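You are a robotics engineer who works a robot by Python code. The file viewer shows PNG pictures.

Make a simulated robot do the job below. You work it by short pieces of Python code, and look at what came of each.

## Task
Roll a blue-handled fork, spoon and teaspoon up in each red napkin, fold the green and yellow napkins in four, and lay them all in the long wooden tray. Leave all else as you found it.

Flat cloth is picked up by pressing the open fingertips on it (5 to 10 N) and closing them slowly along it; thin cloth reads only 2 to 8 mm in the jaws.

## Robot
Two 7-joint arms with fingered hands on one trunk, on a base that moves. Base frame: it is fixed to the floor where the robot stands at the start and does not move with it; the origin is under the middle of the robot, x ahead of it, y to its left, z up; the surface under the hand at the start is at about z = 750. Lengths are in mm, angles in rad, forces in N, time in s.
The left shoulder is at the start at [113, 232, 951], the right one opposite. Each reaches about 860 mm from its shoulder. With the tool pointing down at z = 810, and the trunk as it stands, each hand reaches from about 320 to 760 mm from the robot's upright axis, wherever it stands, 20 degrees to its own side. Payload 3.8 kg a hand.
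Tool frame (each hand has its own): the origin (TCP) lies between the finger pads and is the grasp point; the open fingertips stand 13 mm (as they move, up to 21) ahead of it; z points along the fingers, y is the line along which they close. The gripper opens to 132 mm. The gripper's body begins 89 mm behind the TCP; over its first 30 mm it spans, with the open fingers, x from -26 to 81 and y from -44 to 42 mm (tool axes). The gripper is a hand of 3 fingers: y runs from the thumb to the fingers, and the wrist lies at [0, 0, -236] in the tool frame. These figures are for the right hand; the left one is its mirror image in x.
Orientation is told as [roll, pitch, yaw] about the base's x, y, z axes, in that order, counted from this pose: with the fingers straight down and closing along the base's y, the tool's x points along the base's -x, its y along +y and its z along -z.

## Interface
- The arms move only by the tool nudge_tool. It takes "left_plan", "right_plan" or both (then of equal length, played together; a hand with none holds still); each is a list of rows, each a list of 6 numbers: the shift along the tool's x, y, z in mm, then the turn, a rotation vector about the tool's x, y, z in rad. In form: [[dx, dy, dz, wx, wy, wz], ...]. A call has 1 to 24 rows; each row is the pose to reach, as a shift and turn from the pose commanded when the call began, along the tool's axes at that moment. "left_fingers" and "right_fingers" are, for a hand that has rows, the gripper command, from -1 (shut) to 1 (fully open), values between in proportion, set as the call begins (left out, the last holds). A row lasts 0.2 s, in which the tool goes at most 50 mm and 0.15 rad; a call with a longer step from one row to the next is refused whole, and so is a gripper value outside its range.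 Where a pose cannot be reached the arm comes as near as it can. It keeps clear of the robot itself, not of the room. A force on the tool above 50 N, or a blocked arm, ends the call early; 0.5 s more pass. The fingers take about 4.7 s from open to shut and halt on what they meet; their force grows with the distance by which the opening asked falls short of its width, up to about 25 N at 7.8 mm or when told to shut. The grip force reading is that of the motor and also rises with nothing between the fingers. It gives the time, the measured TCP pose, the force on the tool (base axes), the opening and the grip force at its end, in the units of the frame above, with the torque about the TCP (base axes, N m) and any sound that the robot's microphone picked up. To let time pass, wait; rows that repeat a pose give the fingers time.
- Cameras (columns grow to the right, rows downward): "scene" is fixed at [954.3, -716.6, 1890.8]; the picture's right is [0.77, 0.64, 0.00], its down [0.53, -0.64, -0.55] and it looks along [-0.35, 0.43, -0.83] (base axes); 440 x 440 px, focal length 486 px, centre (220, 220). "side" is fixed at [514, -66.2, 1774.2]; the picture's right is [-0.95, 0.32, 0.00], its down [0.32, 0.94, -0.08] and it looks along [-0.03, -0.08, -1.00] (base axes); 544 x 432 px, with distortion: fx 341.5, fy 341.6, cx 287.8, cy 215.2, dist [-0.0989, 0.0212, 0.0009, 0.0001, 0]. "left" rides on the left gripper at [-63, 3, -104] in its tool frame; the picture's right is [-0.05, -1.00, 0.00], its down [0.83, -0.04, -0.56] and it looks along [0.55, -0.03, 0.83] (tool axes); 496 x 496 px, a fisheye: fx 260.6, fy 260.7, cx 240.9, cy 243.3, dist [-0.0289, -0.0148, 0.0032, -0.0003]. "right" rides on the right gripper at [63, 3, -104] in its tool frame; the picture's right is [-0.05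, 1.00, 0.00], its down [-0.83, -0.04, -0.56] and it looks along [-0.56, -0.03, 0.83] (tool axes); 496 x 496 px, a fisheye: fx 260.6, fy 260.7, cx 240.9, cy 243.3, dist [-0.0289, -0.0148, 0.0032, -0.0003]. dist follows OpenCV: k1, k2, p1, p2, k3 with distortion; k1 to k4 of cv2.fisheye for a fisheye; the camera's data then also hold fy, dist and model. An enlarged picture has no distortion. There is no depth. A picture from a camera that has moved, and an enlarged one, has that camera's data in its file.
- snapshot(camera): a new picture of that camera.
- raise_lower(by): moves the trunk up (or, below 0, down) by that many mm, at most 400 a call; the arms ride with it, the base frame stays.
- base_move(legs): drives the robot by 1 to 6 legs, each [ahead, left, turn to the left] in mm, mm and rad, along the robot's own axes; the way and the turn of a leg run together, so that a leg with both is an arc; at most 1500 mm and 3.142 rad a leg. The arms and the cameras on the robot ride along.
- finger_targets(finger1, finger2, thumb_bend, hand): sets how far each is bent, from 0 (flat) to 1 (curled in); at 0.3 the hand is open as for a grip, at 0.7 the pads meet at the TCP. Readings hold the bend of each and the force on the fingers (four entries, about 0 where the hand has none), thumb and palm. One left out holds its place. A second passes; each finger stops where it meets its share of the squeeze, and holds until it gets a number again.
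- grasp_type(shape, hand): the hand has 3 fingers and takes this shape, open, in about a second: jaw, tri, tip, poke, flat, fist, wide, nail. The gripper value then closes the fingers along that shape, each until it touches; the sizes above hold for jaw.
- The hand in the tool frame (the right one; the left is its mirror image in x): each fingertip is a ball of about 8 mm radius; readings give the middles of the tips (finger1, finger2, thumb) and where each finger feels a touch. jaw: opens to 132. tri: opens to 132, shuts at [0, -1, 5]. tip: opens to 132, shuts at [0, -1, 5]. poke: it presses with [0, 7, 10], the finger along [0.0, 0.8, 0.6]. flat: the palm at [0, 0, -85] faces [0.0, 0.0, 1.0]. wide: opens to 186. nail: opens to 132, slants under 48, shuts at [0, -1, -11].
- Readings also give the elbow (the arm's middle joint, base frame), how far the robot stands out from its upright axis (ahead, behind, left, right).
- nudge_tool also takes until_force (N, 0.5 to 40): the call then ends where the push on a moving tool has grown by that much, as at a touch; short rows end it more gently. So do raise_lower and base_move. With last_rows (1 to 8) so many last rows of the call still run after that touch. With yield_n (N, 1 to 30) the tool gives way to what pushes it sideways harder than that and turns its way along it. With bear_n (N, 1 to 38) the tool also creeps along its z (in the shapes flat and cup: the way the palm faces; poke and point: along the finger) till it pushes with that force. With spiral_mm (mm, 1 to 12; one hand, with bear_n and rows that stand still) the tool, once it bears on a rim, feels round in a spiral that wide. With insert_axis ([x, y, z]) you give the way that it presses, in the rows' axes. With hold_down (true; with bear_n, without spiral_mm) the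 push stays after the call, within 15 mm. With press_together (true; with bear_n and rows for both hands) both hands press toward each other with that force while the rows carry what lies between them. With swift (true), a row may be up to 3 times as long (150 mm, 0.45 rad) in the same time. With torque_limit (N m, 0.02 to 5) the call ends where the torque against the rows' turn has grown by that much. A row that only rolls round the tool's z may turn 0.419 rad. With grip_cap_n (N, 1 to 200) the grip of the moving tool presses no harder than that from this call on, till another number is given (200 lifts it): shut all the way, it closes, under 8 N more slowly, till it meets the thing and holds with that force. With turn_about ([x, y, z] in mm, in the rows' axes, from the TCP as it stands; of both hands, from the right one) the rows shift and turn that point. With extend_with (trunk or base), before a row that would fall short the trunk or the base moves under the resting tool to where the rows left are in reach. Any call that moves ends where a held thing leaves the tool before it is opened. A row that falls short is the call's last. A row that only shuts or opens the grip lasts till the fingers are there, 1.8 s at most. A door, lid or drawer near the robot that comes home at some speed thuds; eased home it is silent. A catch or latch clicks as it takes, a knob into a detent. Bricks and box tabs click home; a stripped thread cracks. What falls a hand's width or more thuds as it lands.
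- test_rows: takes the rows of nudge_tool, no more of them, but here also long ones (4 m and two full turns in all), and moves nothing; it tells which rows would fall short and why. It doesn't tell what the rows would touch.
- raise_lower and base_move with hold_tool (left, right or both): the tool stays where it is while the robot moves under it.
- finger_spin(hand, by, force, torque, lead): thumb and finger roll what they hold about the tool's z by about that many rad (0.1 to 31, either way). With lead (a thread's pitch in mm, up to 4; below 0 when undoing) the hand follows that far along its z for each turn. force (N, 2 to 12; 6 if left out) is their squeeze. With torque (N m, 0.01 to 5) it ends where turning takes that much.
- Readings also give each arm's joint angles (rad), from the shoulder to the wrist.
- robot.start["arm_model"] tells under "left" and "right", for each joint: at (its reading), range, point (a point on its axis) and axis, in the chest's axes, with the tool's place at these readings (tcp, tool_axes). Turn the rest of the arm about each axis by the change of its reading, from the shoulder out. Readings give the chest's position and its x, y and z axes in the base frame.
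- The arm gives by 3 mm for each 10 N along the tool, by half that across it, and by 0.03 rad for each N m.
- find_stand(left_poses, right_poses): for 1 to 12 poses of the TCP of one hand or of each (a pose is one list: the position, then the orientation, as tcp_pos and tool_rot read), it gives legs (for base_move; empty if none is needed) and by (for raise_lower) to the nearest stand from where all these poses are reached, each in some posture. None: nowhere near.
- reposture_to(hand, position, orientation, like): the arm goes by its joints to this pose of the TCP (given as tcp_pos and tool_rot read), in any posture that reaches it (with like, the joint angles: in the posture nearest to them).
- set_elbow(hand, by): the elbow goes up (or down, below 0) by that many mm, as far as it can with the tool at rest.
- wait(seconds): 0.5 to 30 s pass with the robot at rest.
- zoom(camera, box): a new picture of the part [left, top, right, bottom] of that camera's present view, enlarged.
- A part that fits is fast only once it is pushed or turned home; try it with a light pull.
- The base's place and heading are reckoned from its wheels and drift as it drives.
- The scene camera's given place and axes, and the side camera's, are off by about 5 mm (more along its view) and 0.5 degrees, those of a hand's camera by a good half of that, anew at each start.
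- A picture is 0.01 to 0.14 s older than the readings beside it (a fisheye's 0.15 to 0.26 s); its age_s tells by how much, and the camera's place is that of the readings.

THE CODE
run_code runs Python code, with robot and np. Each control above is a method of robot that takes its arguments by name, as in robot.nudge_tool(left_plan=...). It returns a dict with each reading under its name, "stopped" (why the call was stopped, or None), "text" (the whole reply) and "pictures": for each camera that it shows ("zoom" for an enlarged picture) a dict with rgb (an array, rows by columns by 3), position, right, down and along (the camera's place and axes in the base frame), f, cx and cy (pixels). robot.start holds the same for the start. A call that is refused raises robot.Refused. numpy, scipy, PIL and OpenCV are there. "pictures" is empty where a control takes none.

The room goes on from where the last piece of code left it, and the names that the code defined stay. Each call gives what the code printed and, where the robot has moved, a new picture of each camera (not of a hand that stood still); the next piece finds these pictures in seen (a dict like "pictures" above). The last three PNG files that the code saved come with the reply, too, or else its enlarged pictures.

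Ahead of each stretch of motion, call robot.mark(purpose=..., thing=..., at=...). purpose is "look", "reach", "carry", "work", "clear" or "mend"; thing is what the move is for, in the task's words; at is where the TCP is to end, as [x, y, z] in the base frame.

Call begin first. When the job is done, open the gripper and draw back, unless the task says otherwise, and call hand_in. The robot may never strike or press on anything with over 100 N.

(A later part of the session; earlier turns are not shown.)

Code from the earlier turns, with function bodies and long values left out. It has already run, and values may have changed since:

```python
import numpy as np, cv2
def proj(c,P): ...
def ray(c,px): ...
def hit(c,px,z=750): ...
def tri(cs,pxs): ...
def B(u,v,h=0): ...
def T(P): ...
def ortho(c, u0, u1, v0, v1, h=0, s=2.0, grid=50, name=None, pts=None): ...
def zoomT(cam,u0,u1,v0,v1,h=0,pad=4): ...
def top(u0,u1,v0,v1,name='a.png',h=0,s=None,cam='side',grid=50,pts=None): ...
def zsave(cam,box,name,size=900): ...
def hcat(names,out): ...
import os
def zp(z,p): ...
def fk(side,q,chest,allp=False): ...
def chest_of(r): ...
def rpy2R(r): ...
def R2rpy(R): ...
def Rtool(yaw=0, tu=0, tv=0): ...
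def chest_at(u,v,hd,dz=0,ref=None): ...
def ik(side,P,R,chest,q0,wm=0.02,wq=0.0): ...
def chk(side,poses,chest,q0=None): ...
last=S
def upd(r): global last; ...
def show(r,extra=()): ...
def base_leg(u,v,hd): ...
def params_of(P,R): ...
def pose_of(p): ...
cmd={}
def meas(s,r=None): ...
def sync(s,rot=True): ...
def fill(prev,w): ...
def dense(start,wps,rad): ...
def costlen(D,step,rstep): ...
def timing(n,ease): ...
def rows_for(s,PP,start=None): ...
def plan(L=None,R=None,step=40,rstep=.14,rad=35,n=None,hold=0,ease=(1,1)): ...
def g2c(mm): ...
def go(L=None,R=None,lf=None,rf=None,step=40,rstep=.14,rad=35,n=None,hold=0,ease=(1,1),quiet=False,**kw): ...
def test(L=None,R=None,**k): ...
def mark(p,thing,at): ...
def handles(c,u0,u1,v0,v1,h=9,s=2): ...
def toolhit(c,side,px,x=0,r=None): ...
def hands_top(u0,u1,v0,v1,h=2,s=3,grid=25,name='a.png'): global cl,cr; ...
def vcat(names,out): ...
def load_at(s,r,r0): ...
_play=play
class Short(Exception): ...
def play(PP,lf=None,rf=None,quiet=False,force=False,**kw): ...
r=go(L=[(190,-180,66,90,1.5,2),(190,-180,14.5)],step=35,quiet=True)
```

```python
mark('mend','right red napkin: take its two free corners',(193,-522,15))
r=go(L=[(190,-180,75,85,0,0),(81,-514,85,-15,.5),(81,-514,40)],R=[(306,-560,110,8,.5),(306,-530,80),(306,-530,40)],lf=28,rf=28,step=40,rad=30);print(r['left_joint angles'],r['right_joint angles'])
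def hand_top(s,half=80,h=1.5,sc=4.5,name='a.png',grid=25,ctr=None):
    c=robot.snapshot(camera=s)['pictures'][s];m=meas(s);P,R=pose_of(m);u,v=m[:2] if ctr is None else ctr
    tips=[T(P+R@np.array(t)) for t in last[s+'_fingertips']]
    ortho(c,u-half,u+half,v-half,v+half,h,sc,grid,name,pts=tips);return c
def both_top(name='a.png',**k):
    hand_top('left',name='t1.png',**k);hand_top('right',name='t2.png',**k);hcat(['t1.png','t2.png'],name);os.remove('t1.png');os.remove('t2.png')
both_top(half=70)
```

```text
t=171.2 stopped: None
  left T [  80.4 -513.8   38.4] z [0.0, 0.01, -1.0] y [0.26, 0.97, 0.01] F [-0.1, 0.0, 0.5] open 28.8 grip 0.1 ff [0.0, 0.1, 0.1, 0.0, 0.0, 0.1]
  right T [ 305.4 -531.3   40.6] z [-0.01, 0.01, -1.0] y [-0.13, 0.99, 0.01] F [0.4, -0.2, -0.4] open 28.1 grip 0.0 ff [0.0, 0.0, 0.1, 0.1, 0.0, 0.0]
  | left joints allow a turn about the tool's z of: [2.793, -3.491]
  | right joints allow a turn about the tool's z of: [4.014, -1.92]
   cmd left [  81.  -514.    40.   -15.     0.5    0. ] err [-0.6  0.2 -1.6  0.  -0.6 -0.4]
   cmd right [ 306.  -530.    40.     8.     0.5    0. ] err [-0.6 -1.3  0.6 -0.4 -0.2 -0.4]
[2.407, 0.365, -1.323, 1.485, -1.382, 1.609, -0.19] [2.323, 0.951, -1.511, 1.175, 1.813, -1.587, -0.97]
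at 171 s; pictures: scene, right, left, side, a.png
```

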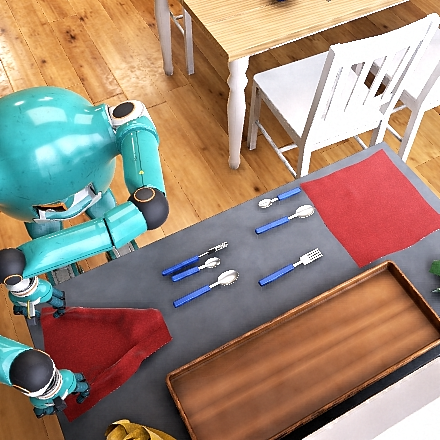

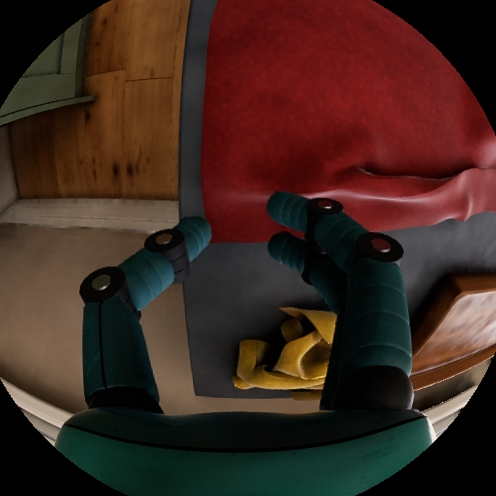

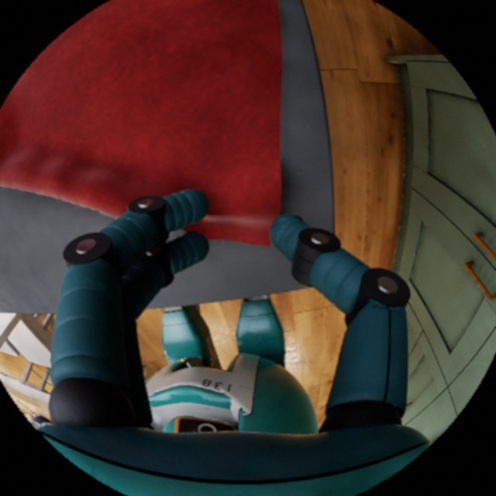

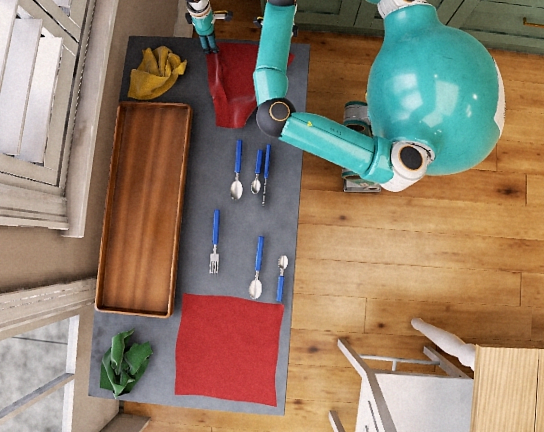

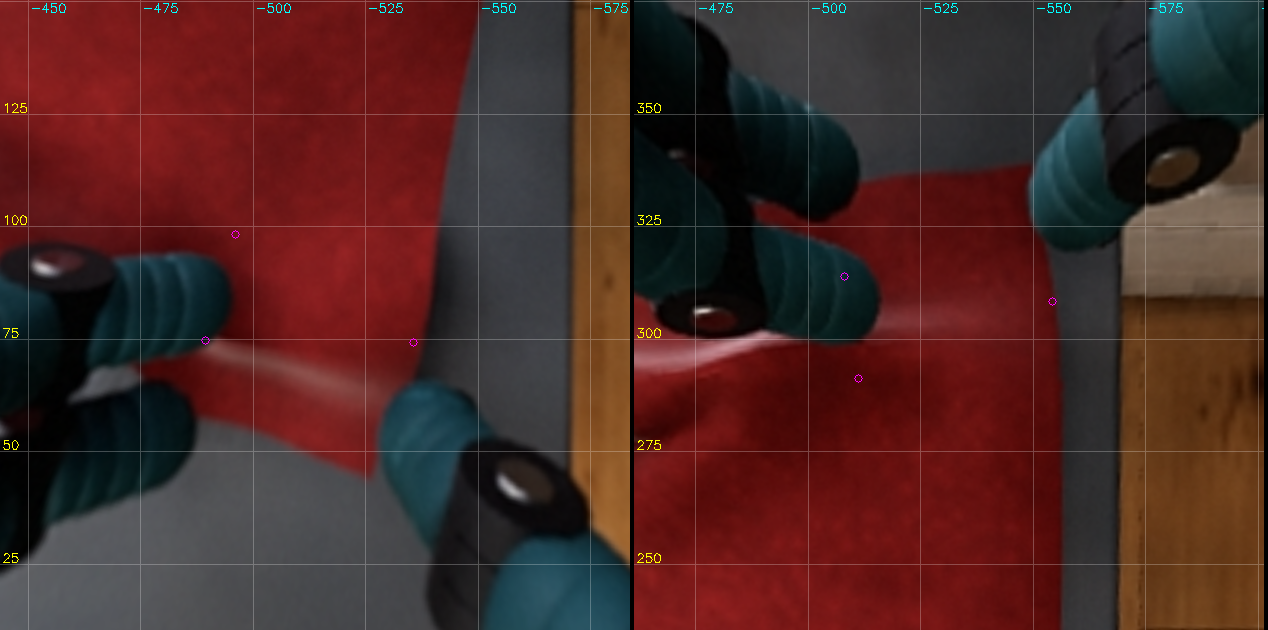

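```python
def pinch(L=None,R=None,F=7,cap=15,rows=5,h=16.5):
    r0=last;k={}
    go(L=None if L is None else [(L[0],L[1],h+10),(L[0],L[1],h)],R=None if R is None else [(R[0],R[1],h+10),(R[0],R[1],h)],step=11,rad=8,quiet=True)
    W=lambda: dict(L=None if L is None else [cmd['left']],R=None if R is None else [cmd['right']])
    r=go(**W(),hold=3,bear_n=F,quiet=True)
    for s,x in(('left',L),('right',R)):
        if x is not None: load_at(s,r,r0)
    r=go(**W(),hold=rows,bear_n=F,lf=None if L is None else 0,rf=None if R is None else 0,grip_cap_n=cap,quiet=True)
    for s,x in(('left',L),('right',R)):
        if x is not None: print(s,meas(s),r[s+'_fingertips'],r[s+'_grasp_force'])
    return r
pinch(L=(78,-509.5),R=(309,-523))
r=go(L=[(80,-505,50)],R=[(307,-520,50)],step=12)
```

```text
left dF [1.  1.1 8.9] dM [0.067, -0.005, 0.0] load centre du,dv -1 6
right dF [ 0.1 -0.3  7.5] dM [-0.182, 0.022, 0.01] load centre du,dv -3 -24
left [  77.3 -509.1   14.8  -14.9   -0.2   -0.1] [[-12.2, 3.4, 5.5], [11.9, 2.7, 4.4], [0.4, -6.8, 4.2]] 15.1
right [ 308.  -524.3   14.4    7.6   -0.1   -0.3] [[11.7, 3.7, 6.0], [-12.0, 3.8, 4.3], [-0.3, -7.3, 4.4]] 15.2
t=178.4 stopped: None
  left T [  80.6 -504.8   48.9] z [-0.0, 0.01, -1.0] y [0.27, 0.96, 0.01] F [0.1, 0.2, 0.5] open 0.0 grip 15.3 ff [0.0, 0.0, 0.0, 0.0, 0.0, 0.0]
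  right T [ 306.8 -520.1   47.8] z [-0.0, 0.01, -1.0] y [-0.13, 0.99, 0.01] F [0.7, 0.2, -1.0] open 0.0 grip 15.2 ff [0.1, 0.0, 0.1, 0.0, 0.1, 0.0]
  | left joints allow a turn about the tool's z of: [2.793, -3.491]
  | right joints allow a turn about the tool's z of: [4.014, -1.92]
   cmd left [  80.  -505.    50.   -15.     0.5    0. ] err [ 0.6  0.2 -1.1 -0.4 -0.5 -0.4]
   cmd right [ 307.  -520.    50.     8.     0.5    0. ] err [-0.2 -0.1 -2.2 -0.4 -0.3 -0.4]
at 178 s; pictures: scene, right, left, side
```

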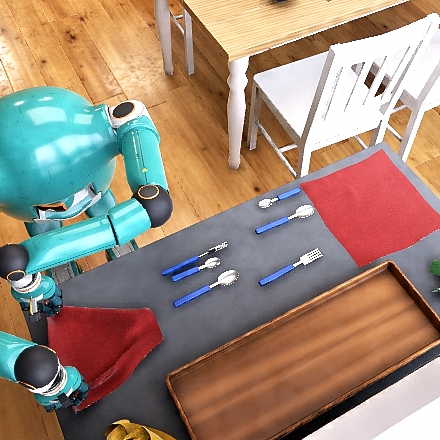

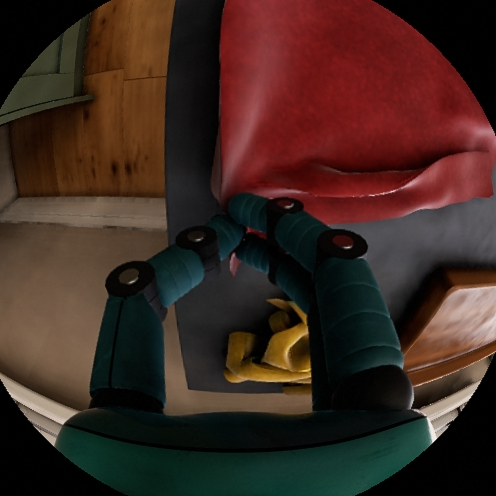

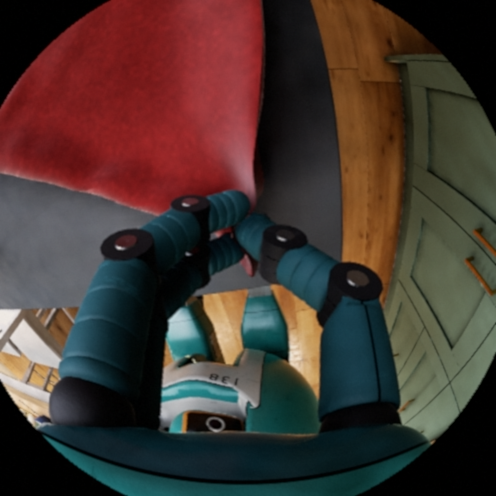

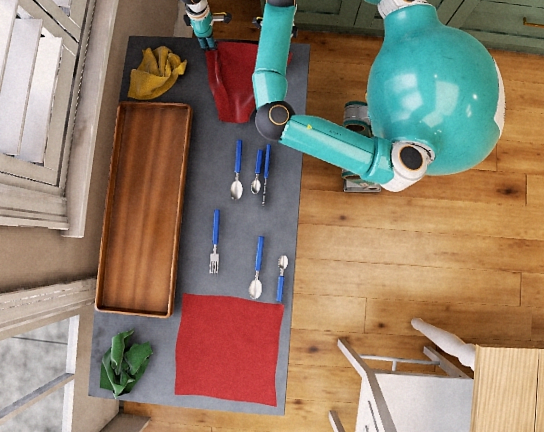

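```python
def two(keys,n=8):
    # keys: (cu,cv,h,phi,dist,yawL,yawR,tu); returns waypoint lists with the hands' distance kept
    K=np.array(keys,float);L=[];R=[]
    for i in range(len(K)-1):
        for t in np.linspace(0,1,n+1)[1:]:
            k=K[i]+(K[i+1]-K[i])*t;d=np.array([np.cos(np.radians(k[3])),np.sin(np.radians(k[3]))])*k[4]/2
            L.append((k[0]+d[0],k[1]+d[1],k[2],k[5],k[7],0));R.append((k[0]-d[0],k[1]-d[1],k[2],k[6],k[7],0))
    return np.array(L),np.array(R)
def key_now():
    l,r_=cmd['left'],cmd['right'];d=l[:2]-r_[:2]
    return ((l[0]+r_[0])/2,(l[1]+r_[1])/2,(l[2]+r_[2])/2,np.degrees(np.arctan2(d[1],d[0])),np.linalg.norm(d),l[3],r_[3],(l[4]+r_[4])/2)
def plan2(keys,step=30,rstep=.12,rad=40,ease=(1,1),hold=0):
    # smooth path of the pair, both hands in step
    K=[np.array(key_now())]+[np.array(k,float) for k in keys];out=[K[0]]
    for i in range(1,len(K)-1):
        a,b,c=K[i-1:i+2];la=np.linalg.norm((b-a)[:3])+1e-6;lc=np.linalg.norm((c-b)[:3])+1e-6
        p0=b+(a-b)*min(.5,rad/la);p1=b+(c-b)*min(.5,rad/lc)
        out+=[out[-1]+(p0-out[-1])*t for t in np.linspace(0,1,16)[1:]]+[(1-t)**2*p0+2*t*(1-t)*b+t*t*p1 for t in np.linspace(0,1,11)[1:]]
    out+=[out[-1]+(K[-1]-out[-1])*t for t in np.linspace(0,1,16)[1:]]
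    L,R=two(out,1);L=np.vstack([cmd['left'],L]);R=np.vstack([cmd['right'],R])
    C=np.r_[0,np.cumsum(np.maximum(np.diff(costlen(L,step,rstep)),np.diff(costlen(R,step,rstep))))]
    N=int(np.ceil(C[-1]+.45*ease[0]+.85*ease[1]));tt=timing(N,ease)
    f=lambda D:np.array([[np.interp(t*C[-1],C,D[:,k]) for k in range(6)] for t in np.r_[tt,np.ones(hold)]])
    return {'left':f(L),'right':f(R)}
print(key_now())
PP=plan2([(200,-470,170,160,228,-28,-10,-10),(240,-410,290,110,228,-72,-68,-35),(300,-400,320,90,228,-90,-90,-45)])
mark('mend','right red napkin: hang it out and spread it',(300,-400,320))
r=play(PP);print(r['left_joint angles'],r['right_joint angles'])
```

```text
(np.float64(193.5), np.float64(-512.5), np.float64(50.0), np.float64(176.21943146569893), np.float64(227.49505489130968), np.float64(-15.0), np.float64(8.0), np.float64(0.5))
t=182.7 stopped: None
  left T [ 299.1 -288.1  321.7] z [0.71, 0.0, -0.7] y [0.7, -0.0, 0.71] F [0.2, -0.2, 1.6] open 0.0 grip 15.1 ff [0.1, 0.1, 0.0, 0.0, 0.0, 0.1]
  right T [ 298.1 -516.3  317.7] z [0.71, 0.0, -0.7] y [0.7, -0.01, 0.71] F [0.8, 0.0, -0.9] open 0.0 grip 14.6 ff [0.1, 0.0, 0.1, 0.0, 0.0, 0.1]
  | left joints allow a turn about the tool's z of: [0.873, -5.236]
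  | right joints allow a turn about the tool's z of: [1.92, -4.014]
   cmd left [ 300. -286.  320.  -90.  -45.    0.] err [-0.9 -2.1  1.7 -0.3 -0.6 -0.1]
   cmd right [ 300. -514.  320.  -90.  -45.    0.] err [-1.9 -2.3 -2.3 -0.4 -0.3 -0.1]
[2.62, 0.965, -1.182, 1.532, -1.847, 1.665, -2.063] [2.667, 1.169, -1.295, 1.635, 1.391, -1.574, 1.044]
at 183 s; pictures: scene, right, left, side
```

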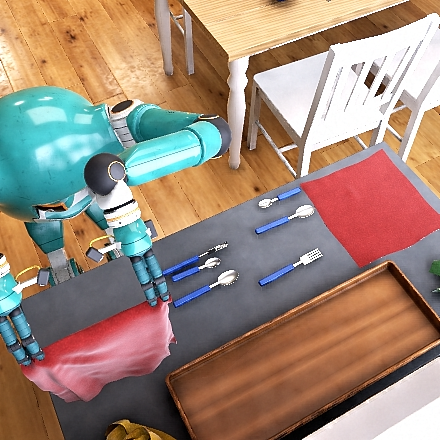

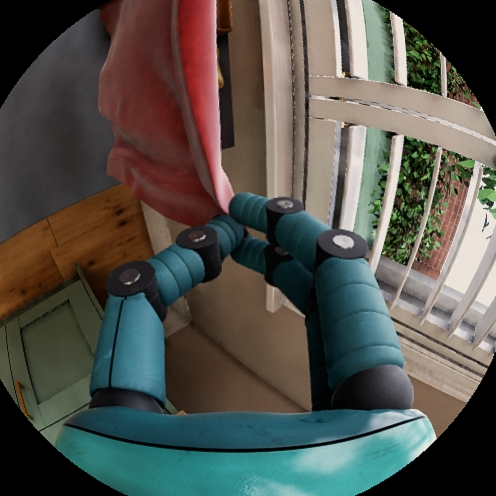

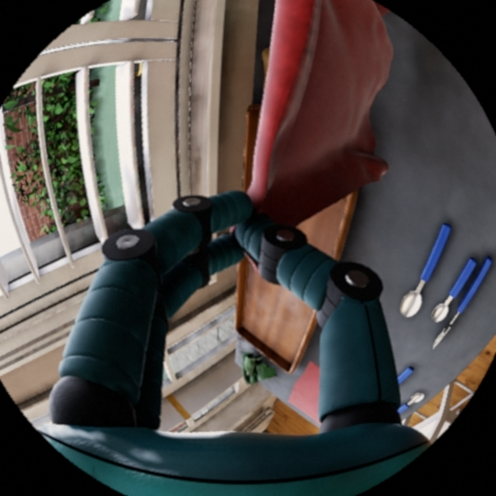

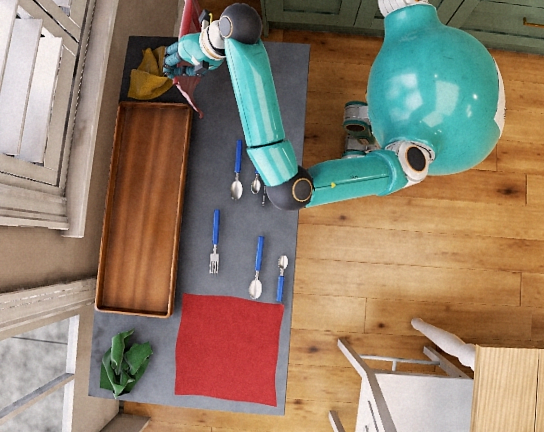

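```python
zsave('scene',[0,280,200,440],'a.png',900);zsave('left',[220,0,420,260],'b.png',800)
```

```text
at 186 s; pictures: a.png, b.png
```

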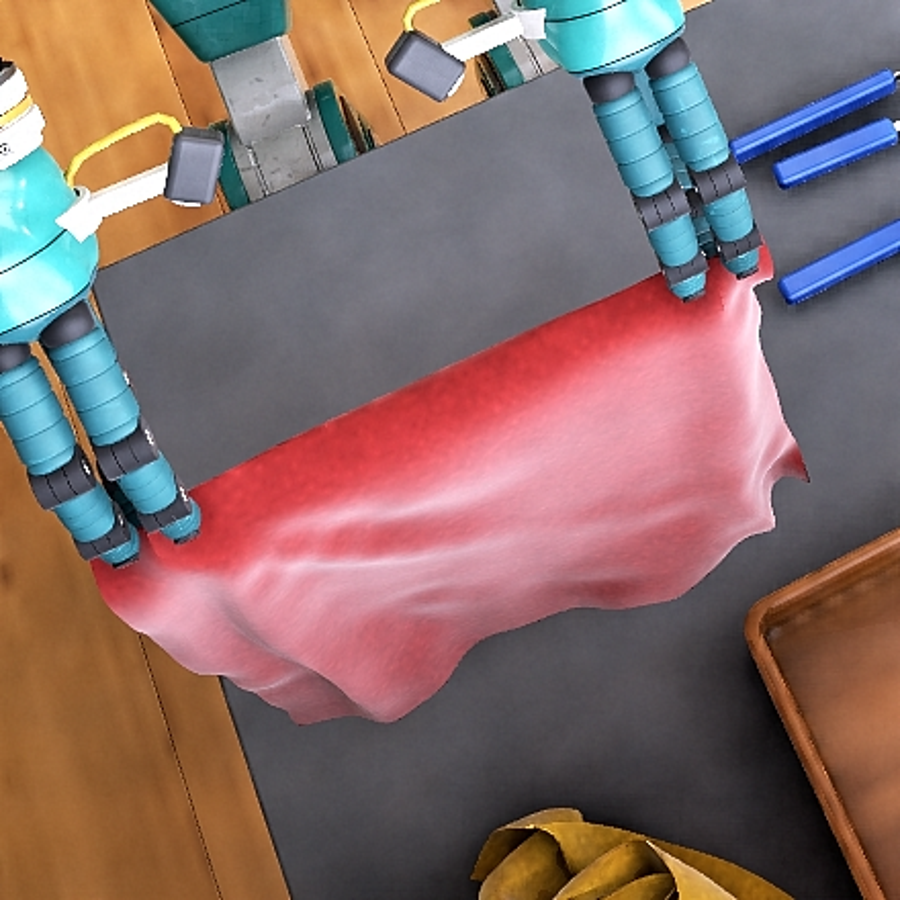

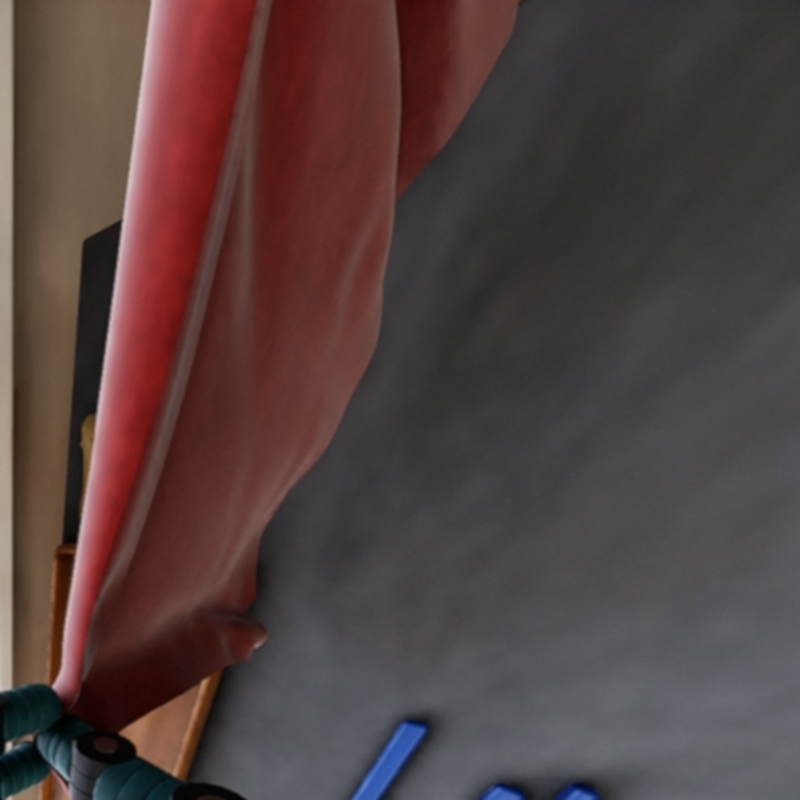

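```python
mark('mend','right red napkin: lay it flat',(52,-398,20))
PP=plan2([(322,-398,290,90,231,-90,-90,-45),(305,-398,255,90,231,-90,-90,-42),(85,-398,45,90,231,-90,-90,-5),(52,-398,19,90,231,-90,-90,0)],step=22,rad=20)
r=play(PP)
top(0,380,-600,-200,'a.png',cam='scene',grid=25,s=2);
```

```text
t=190.2 stopped: None
  left T [  53.  -282.    18.4] z [0.01, 0.01, -1.0] y [1.0, -0.0, 0.01] F [0.0, -0.3, 0.8] open 0.0 grip 15.4 ff [0.0, 0.1, 0.0, 0.0, 0.0, 0.1]
  right T [  52.5 -512.3   16. ] z [0.01, 0.01, -1.0] y [1.0, -0.0, 0.01] F [1.4, 0.3, 2.3] open 0.0 grip 15.1 ff [0.0, 0.0, 0.0, 0.0, 0.0, 0.0]
  | left joints allow a turn about the tool's z of: [1.396, -4.538]
  | right joints allow a turn about the tool's z of: [1.396, -4.538]
   cmd left [  52.  -282.5   19.   -90.     0.     0. ] err [ 1.   0.5 -0.6 -0.2 -0.7 -0.4]
   cmd right [  52.  -513.5   19.   -90.     0.     0. ] err [ 0.5  1.2 -3.  -0.3 -0.6 -0.6]
at 190 s; pictures: scene, right, left, side, a.png
```

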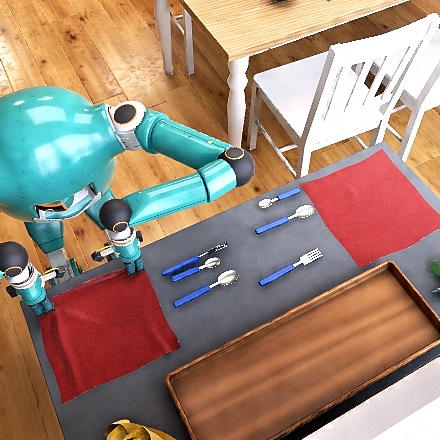

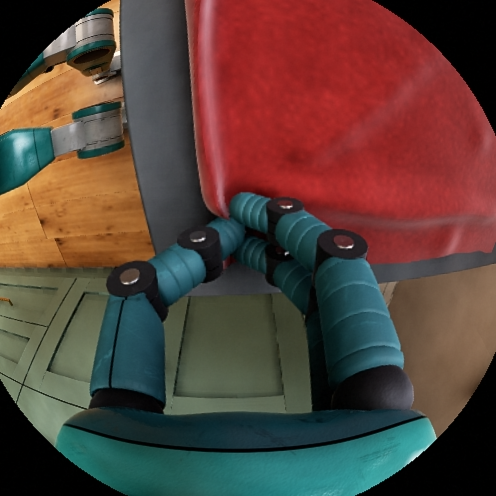

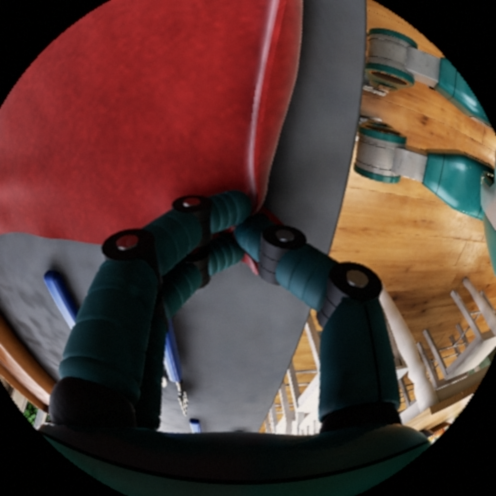

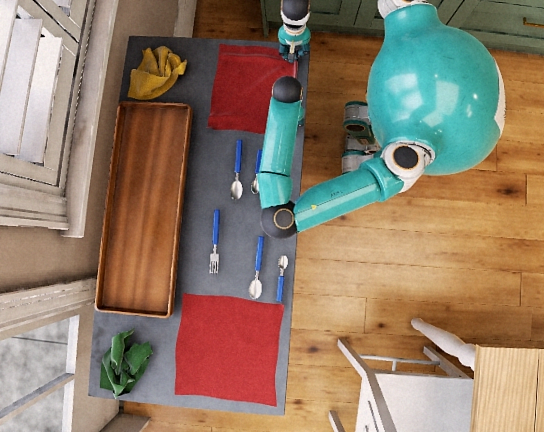

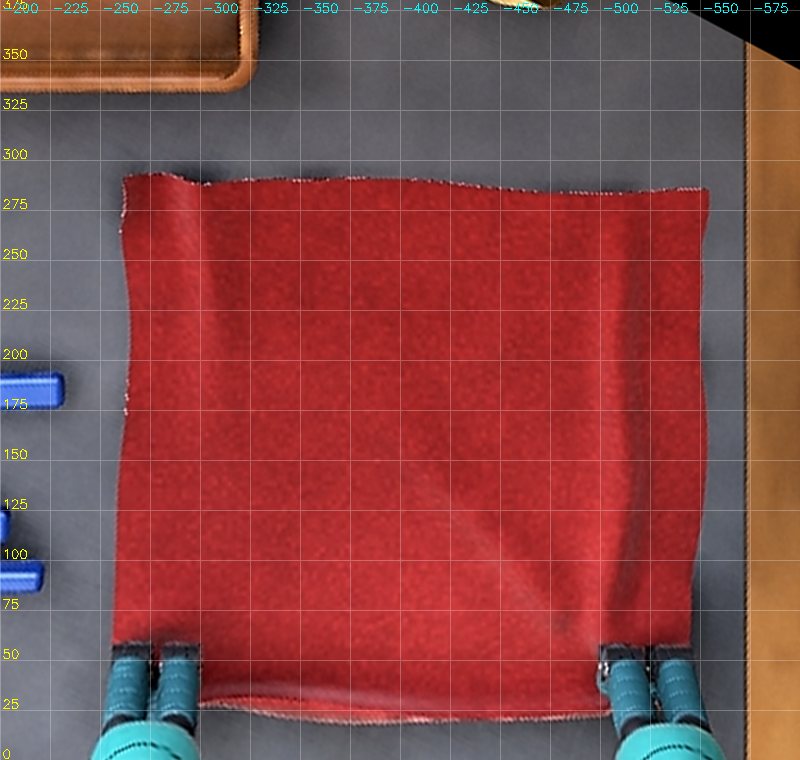

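```python
mark('clear','right red napkin',(50,-398,70))
go(L=[(48,-282.5,19)],R=[(48,-513.5,20)],lf=34,rf=34,n=3,hold=4,quiet=True)
mark('reach','blue-handled spoon',(190,-158,14))
r=go(L=[(46,-282,65),(190,-158,75,-90,1),(190,-158,40)],R=[(46,-514,65),(130,-600,130)],step=30,rad=25)
top(-20,340,-600,-30,'a.png',cam='scene',grid=25,s=1.9);c=hand_top('left',half=110,h=9,sc=3.5,name='b.png',ctr=(140,-140));handles(c,40,260,-260,-60)
```

```text
t=194.6 stopped: None
  left T [ 191.6 -157.9   41.7] z [-0.01, 0.01, -1.0] y [1.0, -0.0, -0.01] F [0.1, 0.0, 0.6] open 34.8 grip 0.1 ff [0.0, 0.0, 0.1, 0.0, 0.0, 0.0]
  right T [ 128.7 -599.8  125.5] z [0.01, 0.01, -1.0] y [1.0, -0.0, 0.01] F [0.4, -0.2, -0.7] open 33.1 grip 0.1 ff [0.1, 0.0, 0.1, 0.0, 0.0, 0.0]
  | left joints allow a turn about the tool's z of: [0.873, -5.236]
  | right joints allow a turn about the tool's z of: [1.92, -4.014]
   cmd left [ 190. -158.   40.  -90.    1.    0.] err [ 1.6  0.1  1.7 -0.2 -0.6 -0.3]
   cmd right [ 130. -600.  130.  -90.    0.    0.] err [-1.3  0.2 -4.5 -0.2 -0.6 -0.5]
handle c [ 193.1 -182.6] ang 91.0 ends [ 194.  -234.2] [ 192.2 -131.2] w 16.1
handle c [ 129.3 -173.7] ang 88.5 ends [ 128.4 -206.9] [ 130.2 -137.9] w 18.6
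handle c [ 100.7 -170.5] ang 91.2 ends [ 101.8 -223.7] [  99.5 -114.6] w 18.3
at 195 s; pictures: scene, right, left, side, a.png, b.png
```

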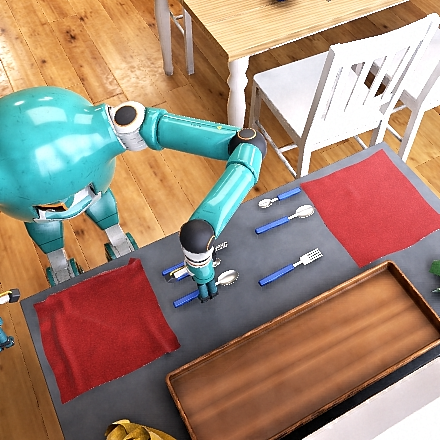

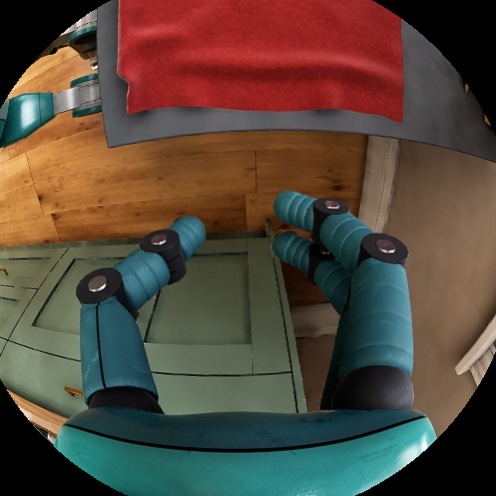

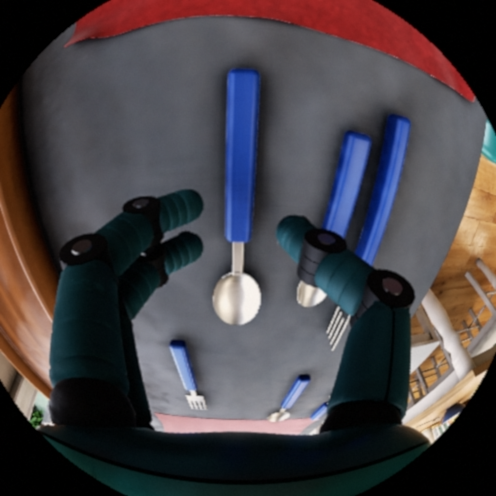

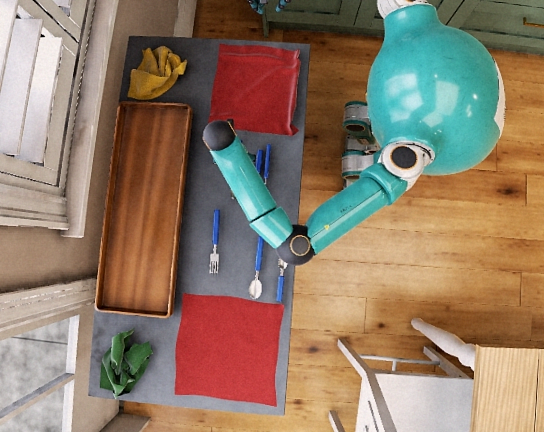

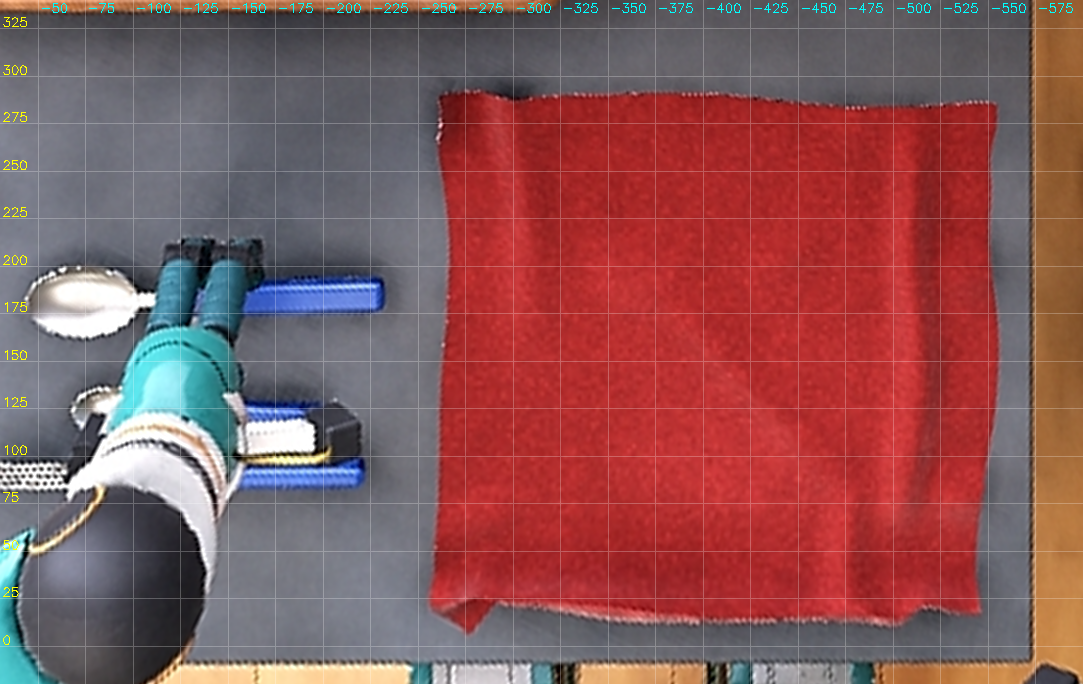

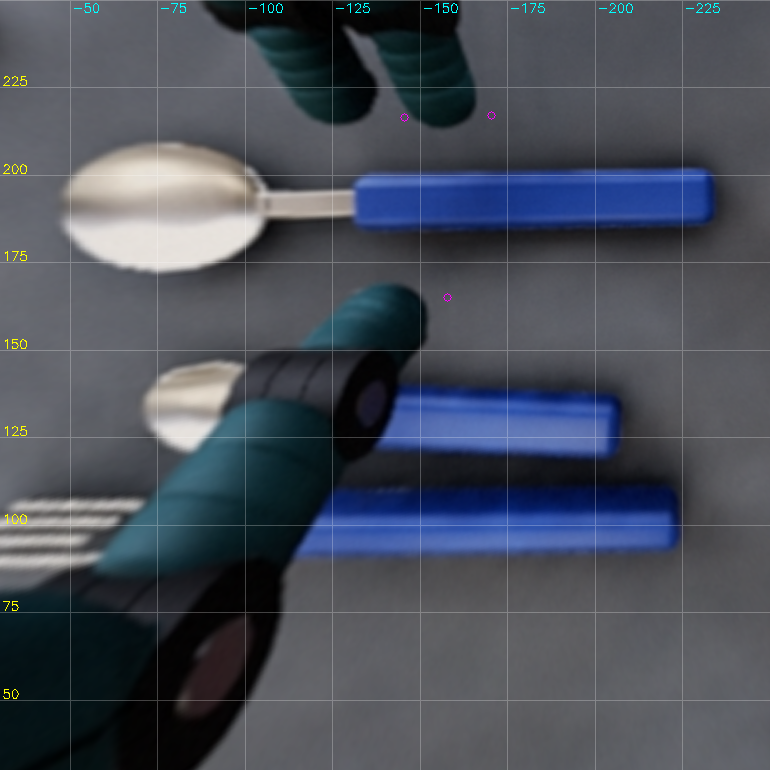

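```python
zsave('right',[80,0,200,140],'a.png',800);top(-20,100,-570,-230,'b.png',cam='side',grid=25,s=3.5);zsave('scene',[25,245,155,320],'c.png',1100)
```

```text
at 195 s; pictures: a.png, b.png, c.png
```

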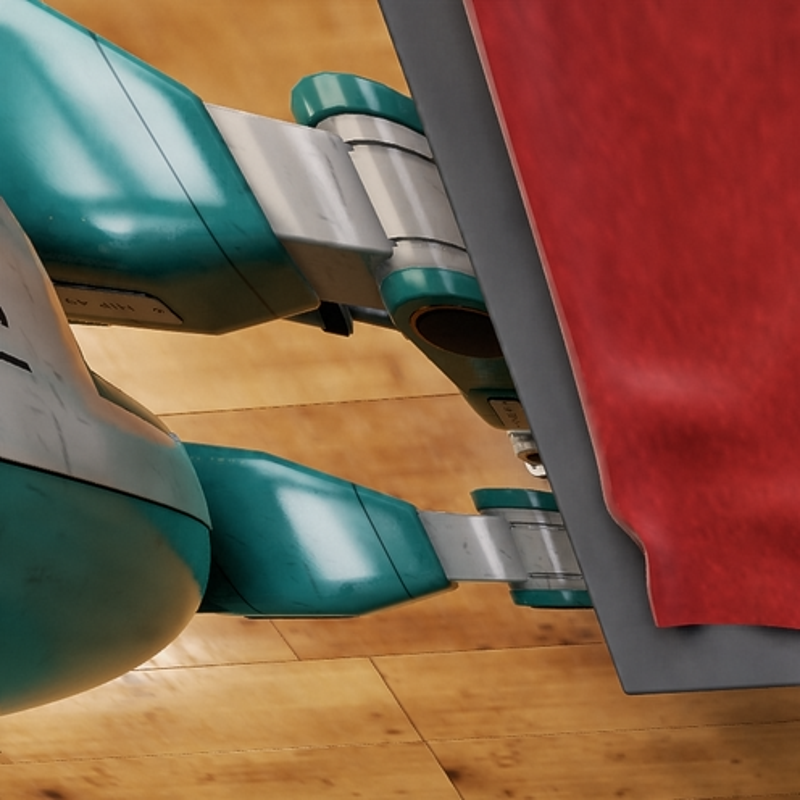

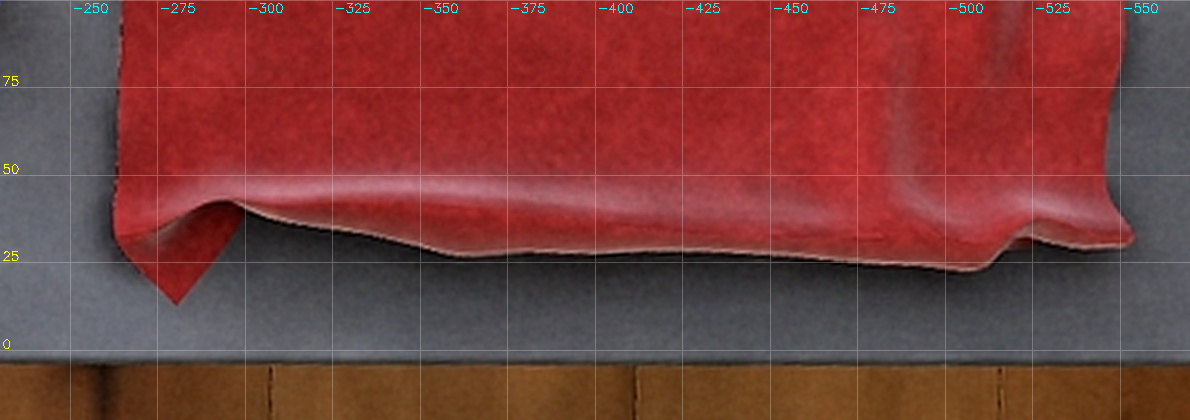

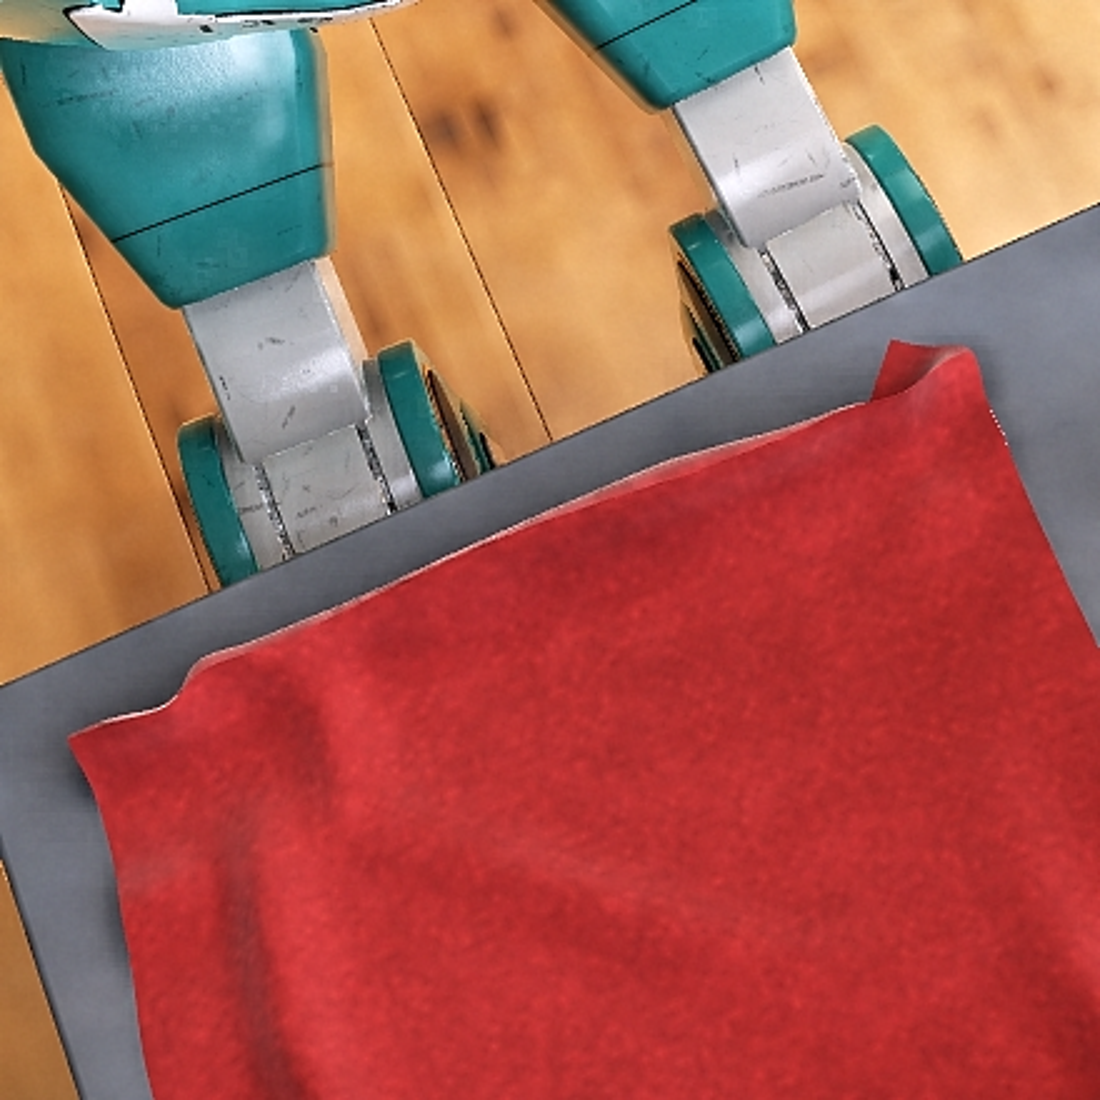

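```python
def grip(s,p,cap=12,lo=8,hi=18,hold=3):
    k='L' if s=='left' else 'R';f='lf' if s=='left' else 'rf'
    go(**{k:[p]},step=10,quiet=True)
    r=go(**{k:[p],f:0},hold=hold,grip_cap_n=cap,quiet=True)
    print(s,'grip at',meas(s),'open',r[s+'_opening'],'F',r[s+'_wrist_force'],r[s+'_finger forces'])
    assert lo<r[s+'_opening']<hi,'grip'
    return r
grip('left',(191.5,-158,12.5,-89,-1))
mark('carry','blue-handled spoon',(207,-422,15))
r=go(L=[(192,-160,55),(207,-422,55,-90),(207,-422,15.5)],step=38,rad=25)
go(L=[cmd['left']],lf=27,hold=2,quiet=True)
mark('reach','blue-handled fork',(100,-143,14))
r=go(L=[(207,-422,60),(96,-143,65,-89,0),(96,-143,38)],lf=30,step=40,rad=25)
c=hand_top('left',half=90,h=9,sc=4.5,name='b.png',ctr=(110,-135));handles(c,40,260,-260,-60);top(40,200,-250,0,'a.png',cam='scene',grid=25,h=9,s=3);
```

```text
left grip at [ 193.  -158.    14.2  -89.3   -1.2   -0.4] open 12.5 F [0.2, 0.2, 1.2] [5.5, 5.6, 0.0, 0.1, 11.2, 0.1]
t=200.5 stopped: None
  left T [ 207.5 -422.6   15.4] z [0.02, 0.01, -1.0] y [1.0, -0.01, 0.02] F [0.1, 0.3, 0.4] open 12.2 grip 12.3 ff [5.2, 5.8, 0.0, 0.0, 11.1, 0.0]
  right T [ 128.9 -600.   125.1] z [0.01, 0.01, -1.0] y [1.0, -0.0, 0.01] F [0.6, 0.2, -1.0] open 33.1 grip 0.0 ff [0.0, 0.0, 0.1, 0.0, 0.1, 0.1]
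  | left joints allow a turn about the tool's z of: [1.047, -4.887]
   cmd left [ 207.  -422.    15.5  -90.    -1.     0. ] err [ 0.5 -0.6 -0.1 -0.3 -0.4 -0.4]
t=204.7 stopped: None
  left T [  97.1 -142.7   38.7] z [0.01, 0.01, -1.0] y [1.0, 0.01, 0.01] F [0.1, 0.3, 0.7] open 29.3 grip 0.1 ff [0.0, 0.0, 0.1, 0.0, 0.1, 0.0]
  right T [ 128.7 -600.   125.3] z [0.01, 0.01, -1.0] y [1.0, -0.0, 0.01] F [0.3, 0.2, -0.6] open 33.1 grip 0.0 ff [0.1, 0.0, 0.1, 0.1, 0.0, 0.0]
  | left joints allow a turn about the tool's z of: [1.047, -4.887]
   cmd left [  96. -143.   38.  -89.    0.    0.] err [ 1.1  0.3  0.7 -0.3 -0.6 -0.4]
handle c [ 129.3 -179.2] ang 85.7 ends [ 127.1 -208.1] [ 131.7 -147.8] w 16.1
handle c [ 103.9 -170.4] ang 89.0 ends [ 102.9 -225.8] [ 104.9 -114.2] w 11.8
at 205 s; pictures: scene, left, side, b.png, a.png
```

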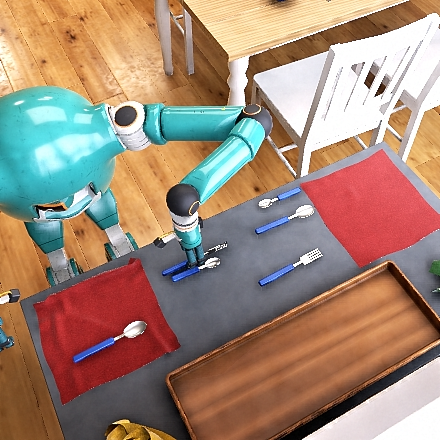

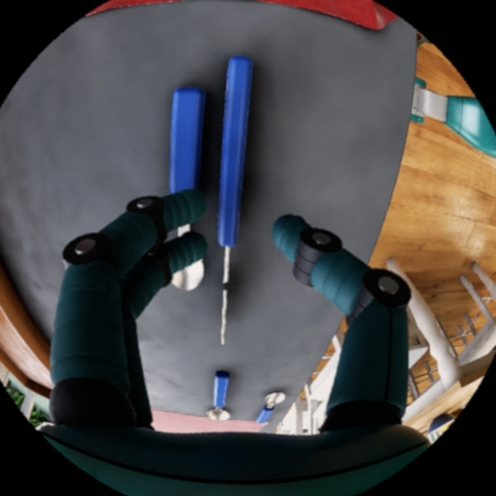

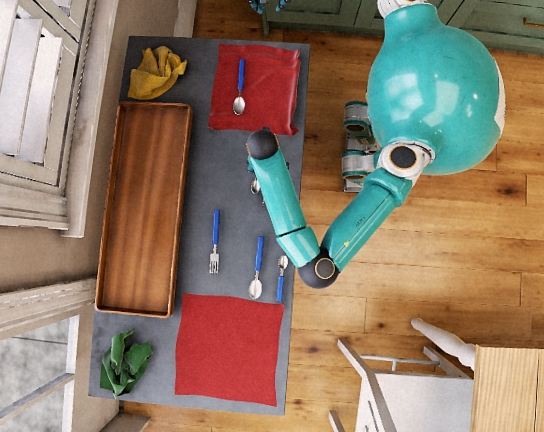

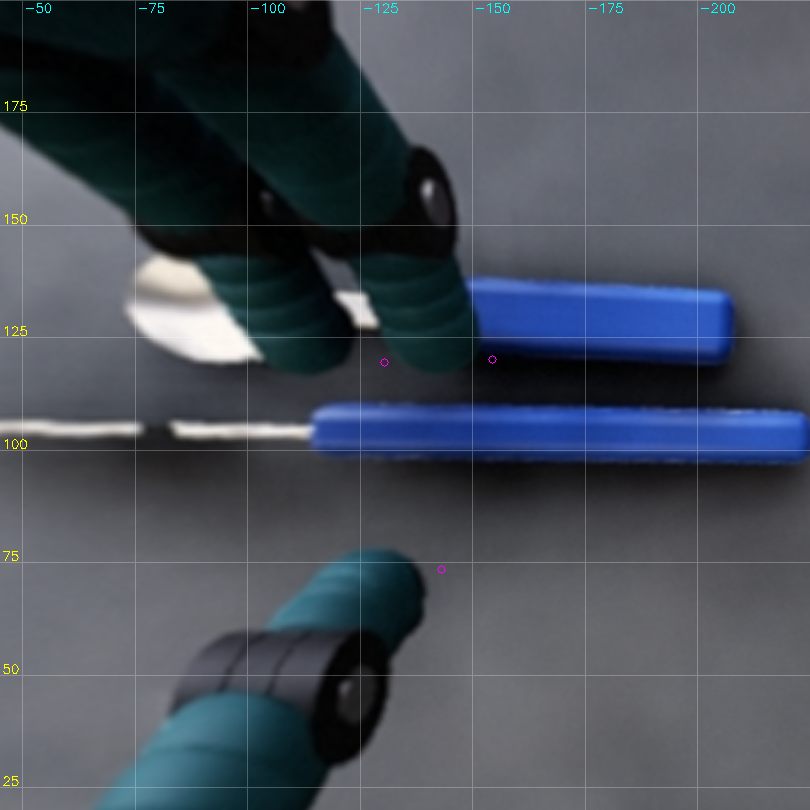

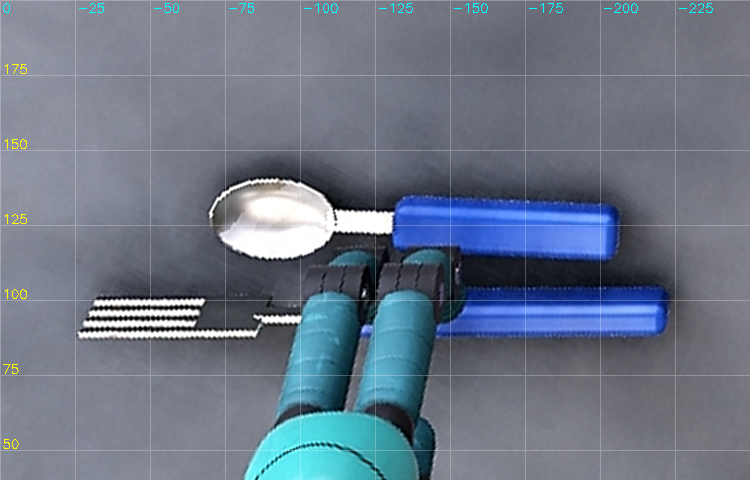

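```python
r=go(L=[(96,-141,23.5),(82,-141,21.5)],step=5,rad=3)
c=hand_top('left',half=90,h=9,sc=4.5,name='b.png',ctr=(110,-135));handles(c,40,260,-260,-60);
```

```text
t=206.4 stopped: None
  left T [  83.7 -140.3   21.8] z [0.01, 0.01, -1.0] y [1.0, 0.01, 0.01] F [0.1, 0.2, 0.8] open 29.3 grip 0.0 ff [0.0, 0.1, 0.1, 0.0, 0.0, 0.0]
  right T [ 129.  -600.   125.6] z [0.01, 0.01, -1.0] y [1.0, -0.0, 0.01] F [0.3, 0.2, -0.7] open 33.1 grip 0.0 ff [0.0, 0.0, 0.0, 0.1, 0.0, 0.0]
  | left joints allow a turn about the tool's z of: [1.047, -4.887]
   cmd left [  82.  -141.    21.5  -89.     0.     0. ] err [ 1.7  0.7  0.3 -0.3 -0.6 -0.4]
handle c [ 129.3 -180.5] ang 85.0 ends [ 126.8 -208.1] [ 131.9 -150.3] w 15.6
handle c [  87.4 -172.2] ang 90.2 ends [  87.6 -224.8] [  87.3 -118.2] w 15.7
at 206 s; pictures: scene, left, side, b.png
```

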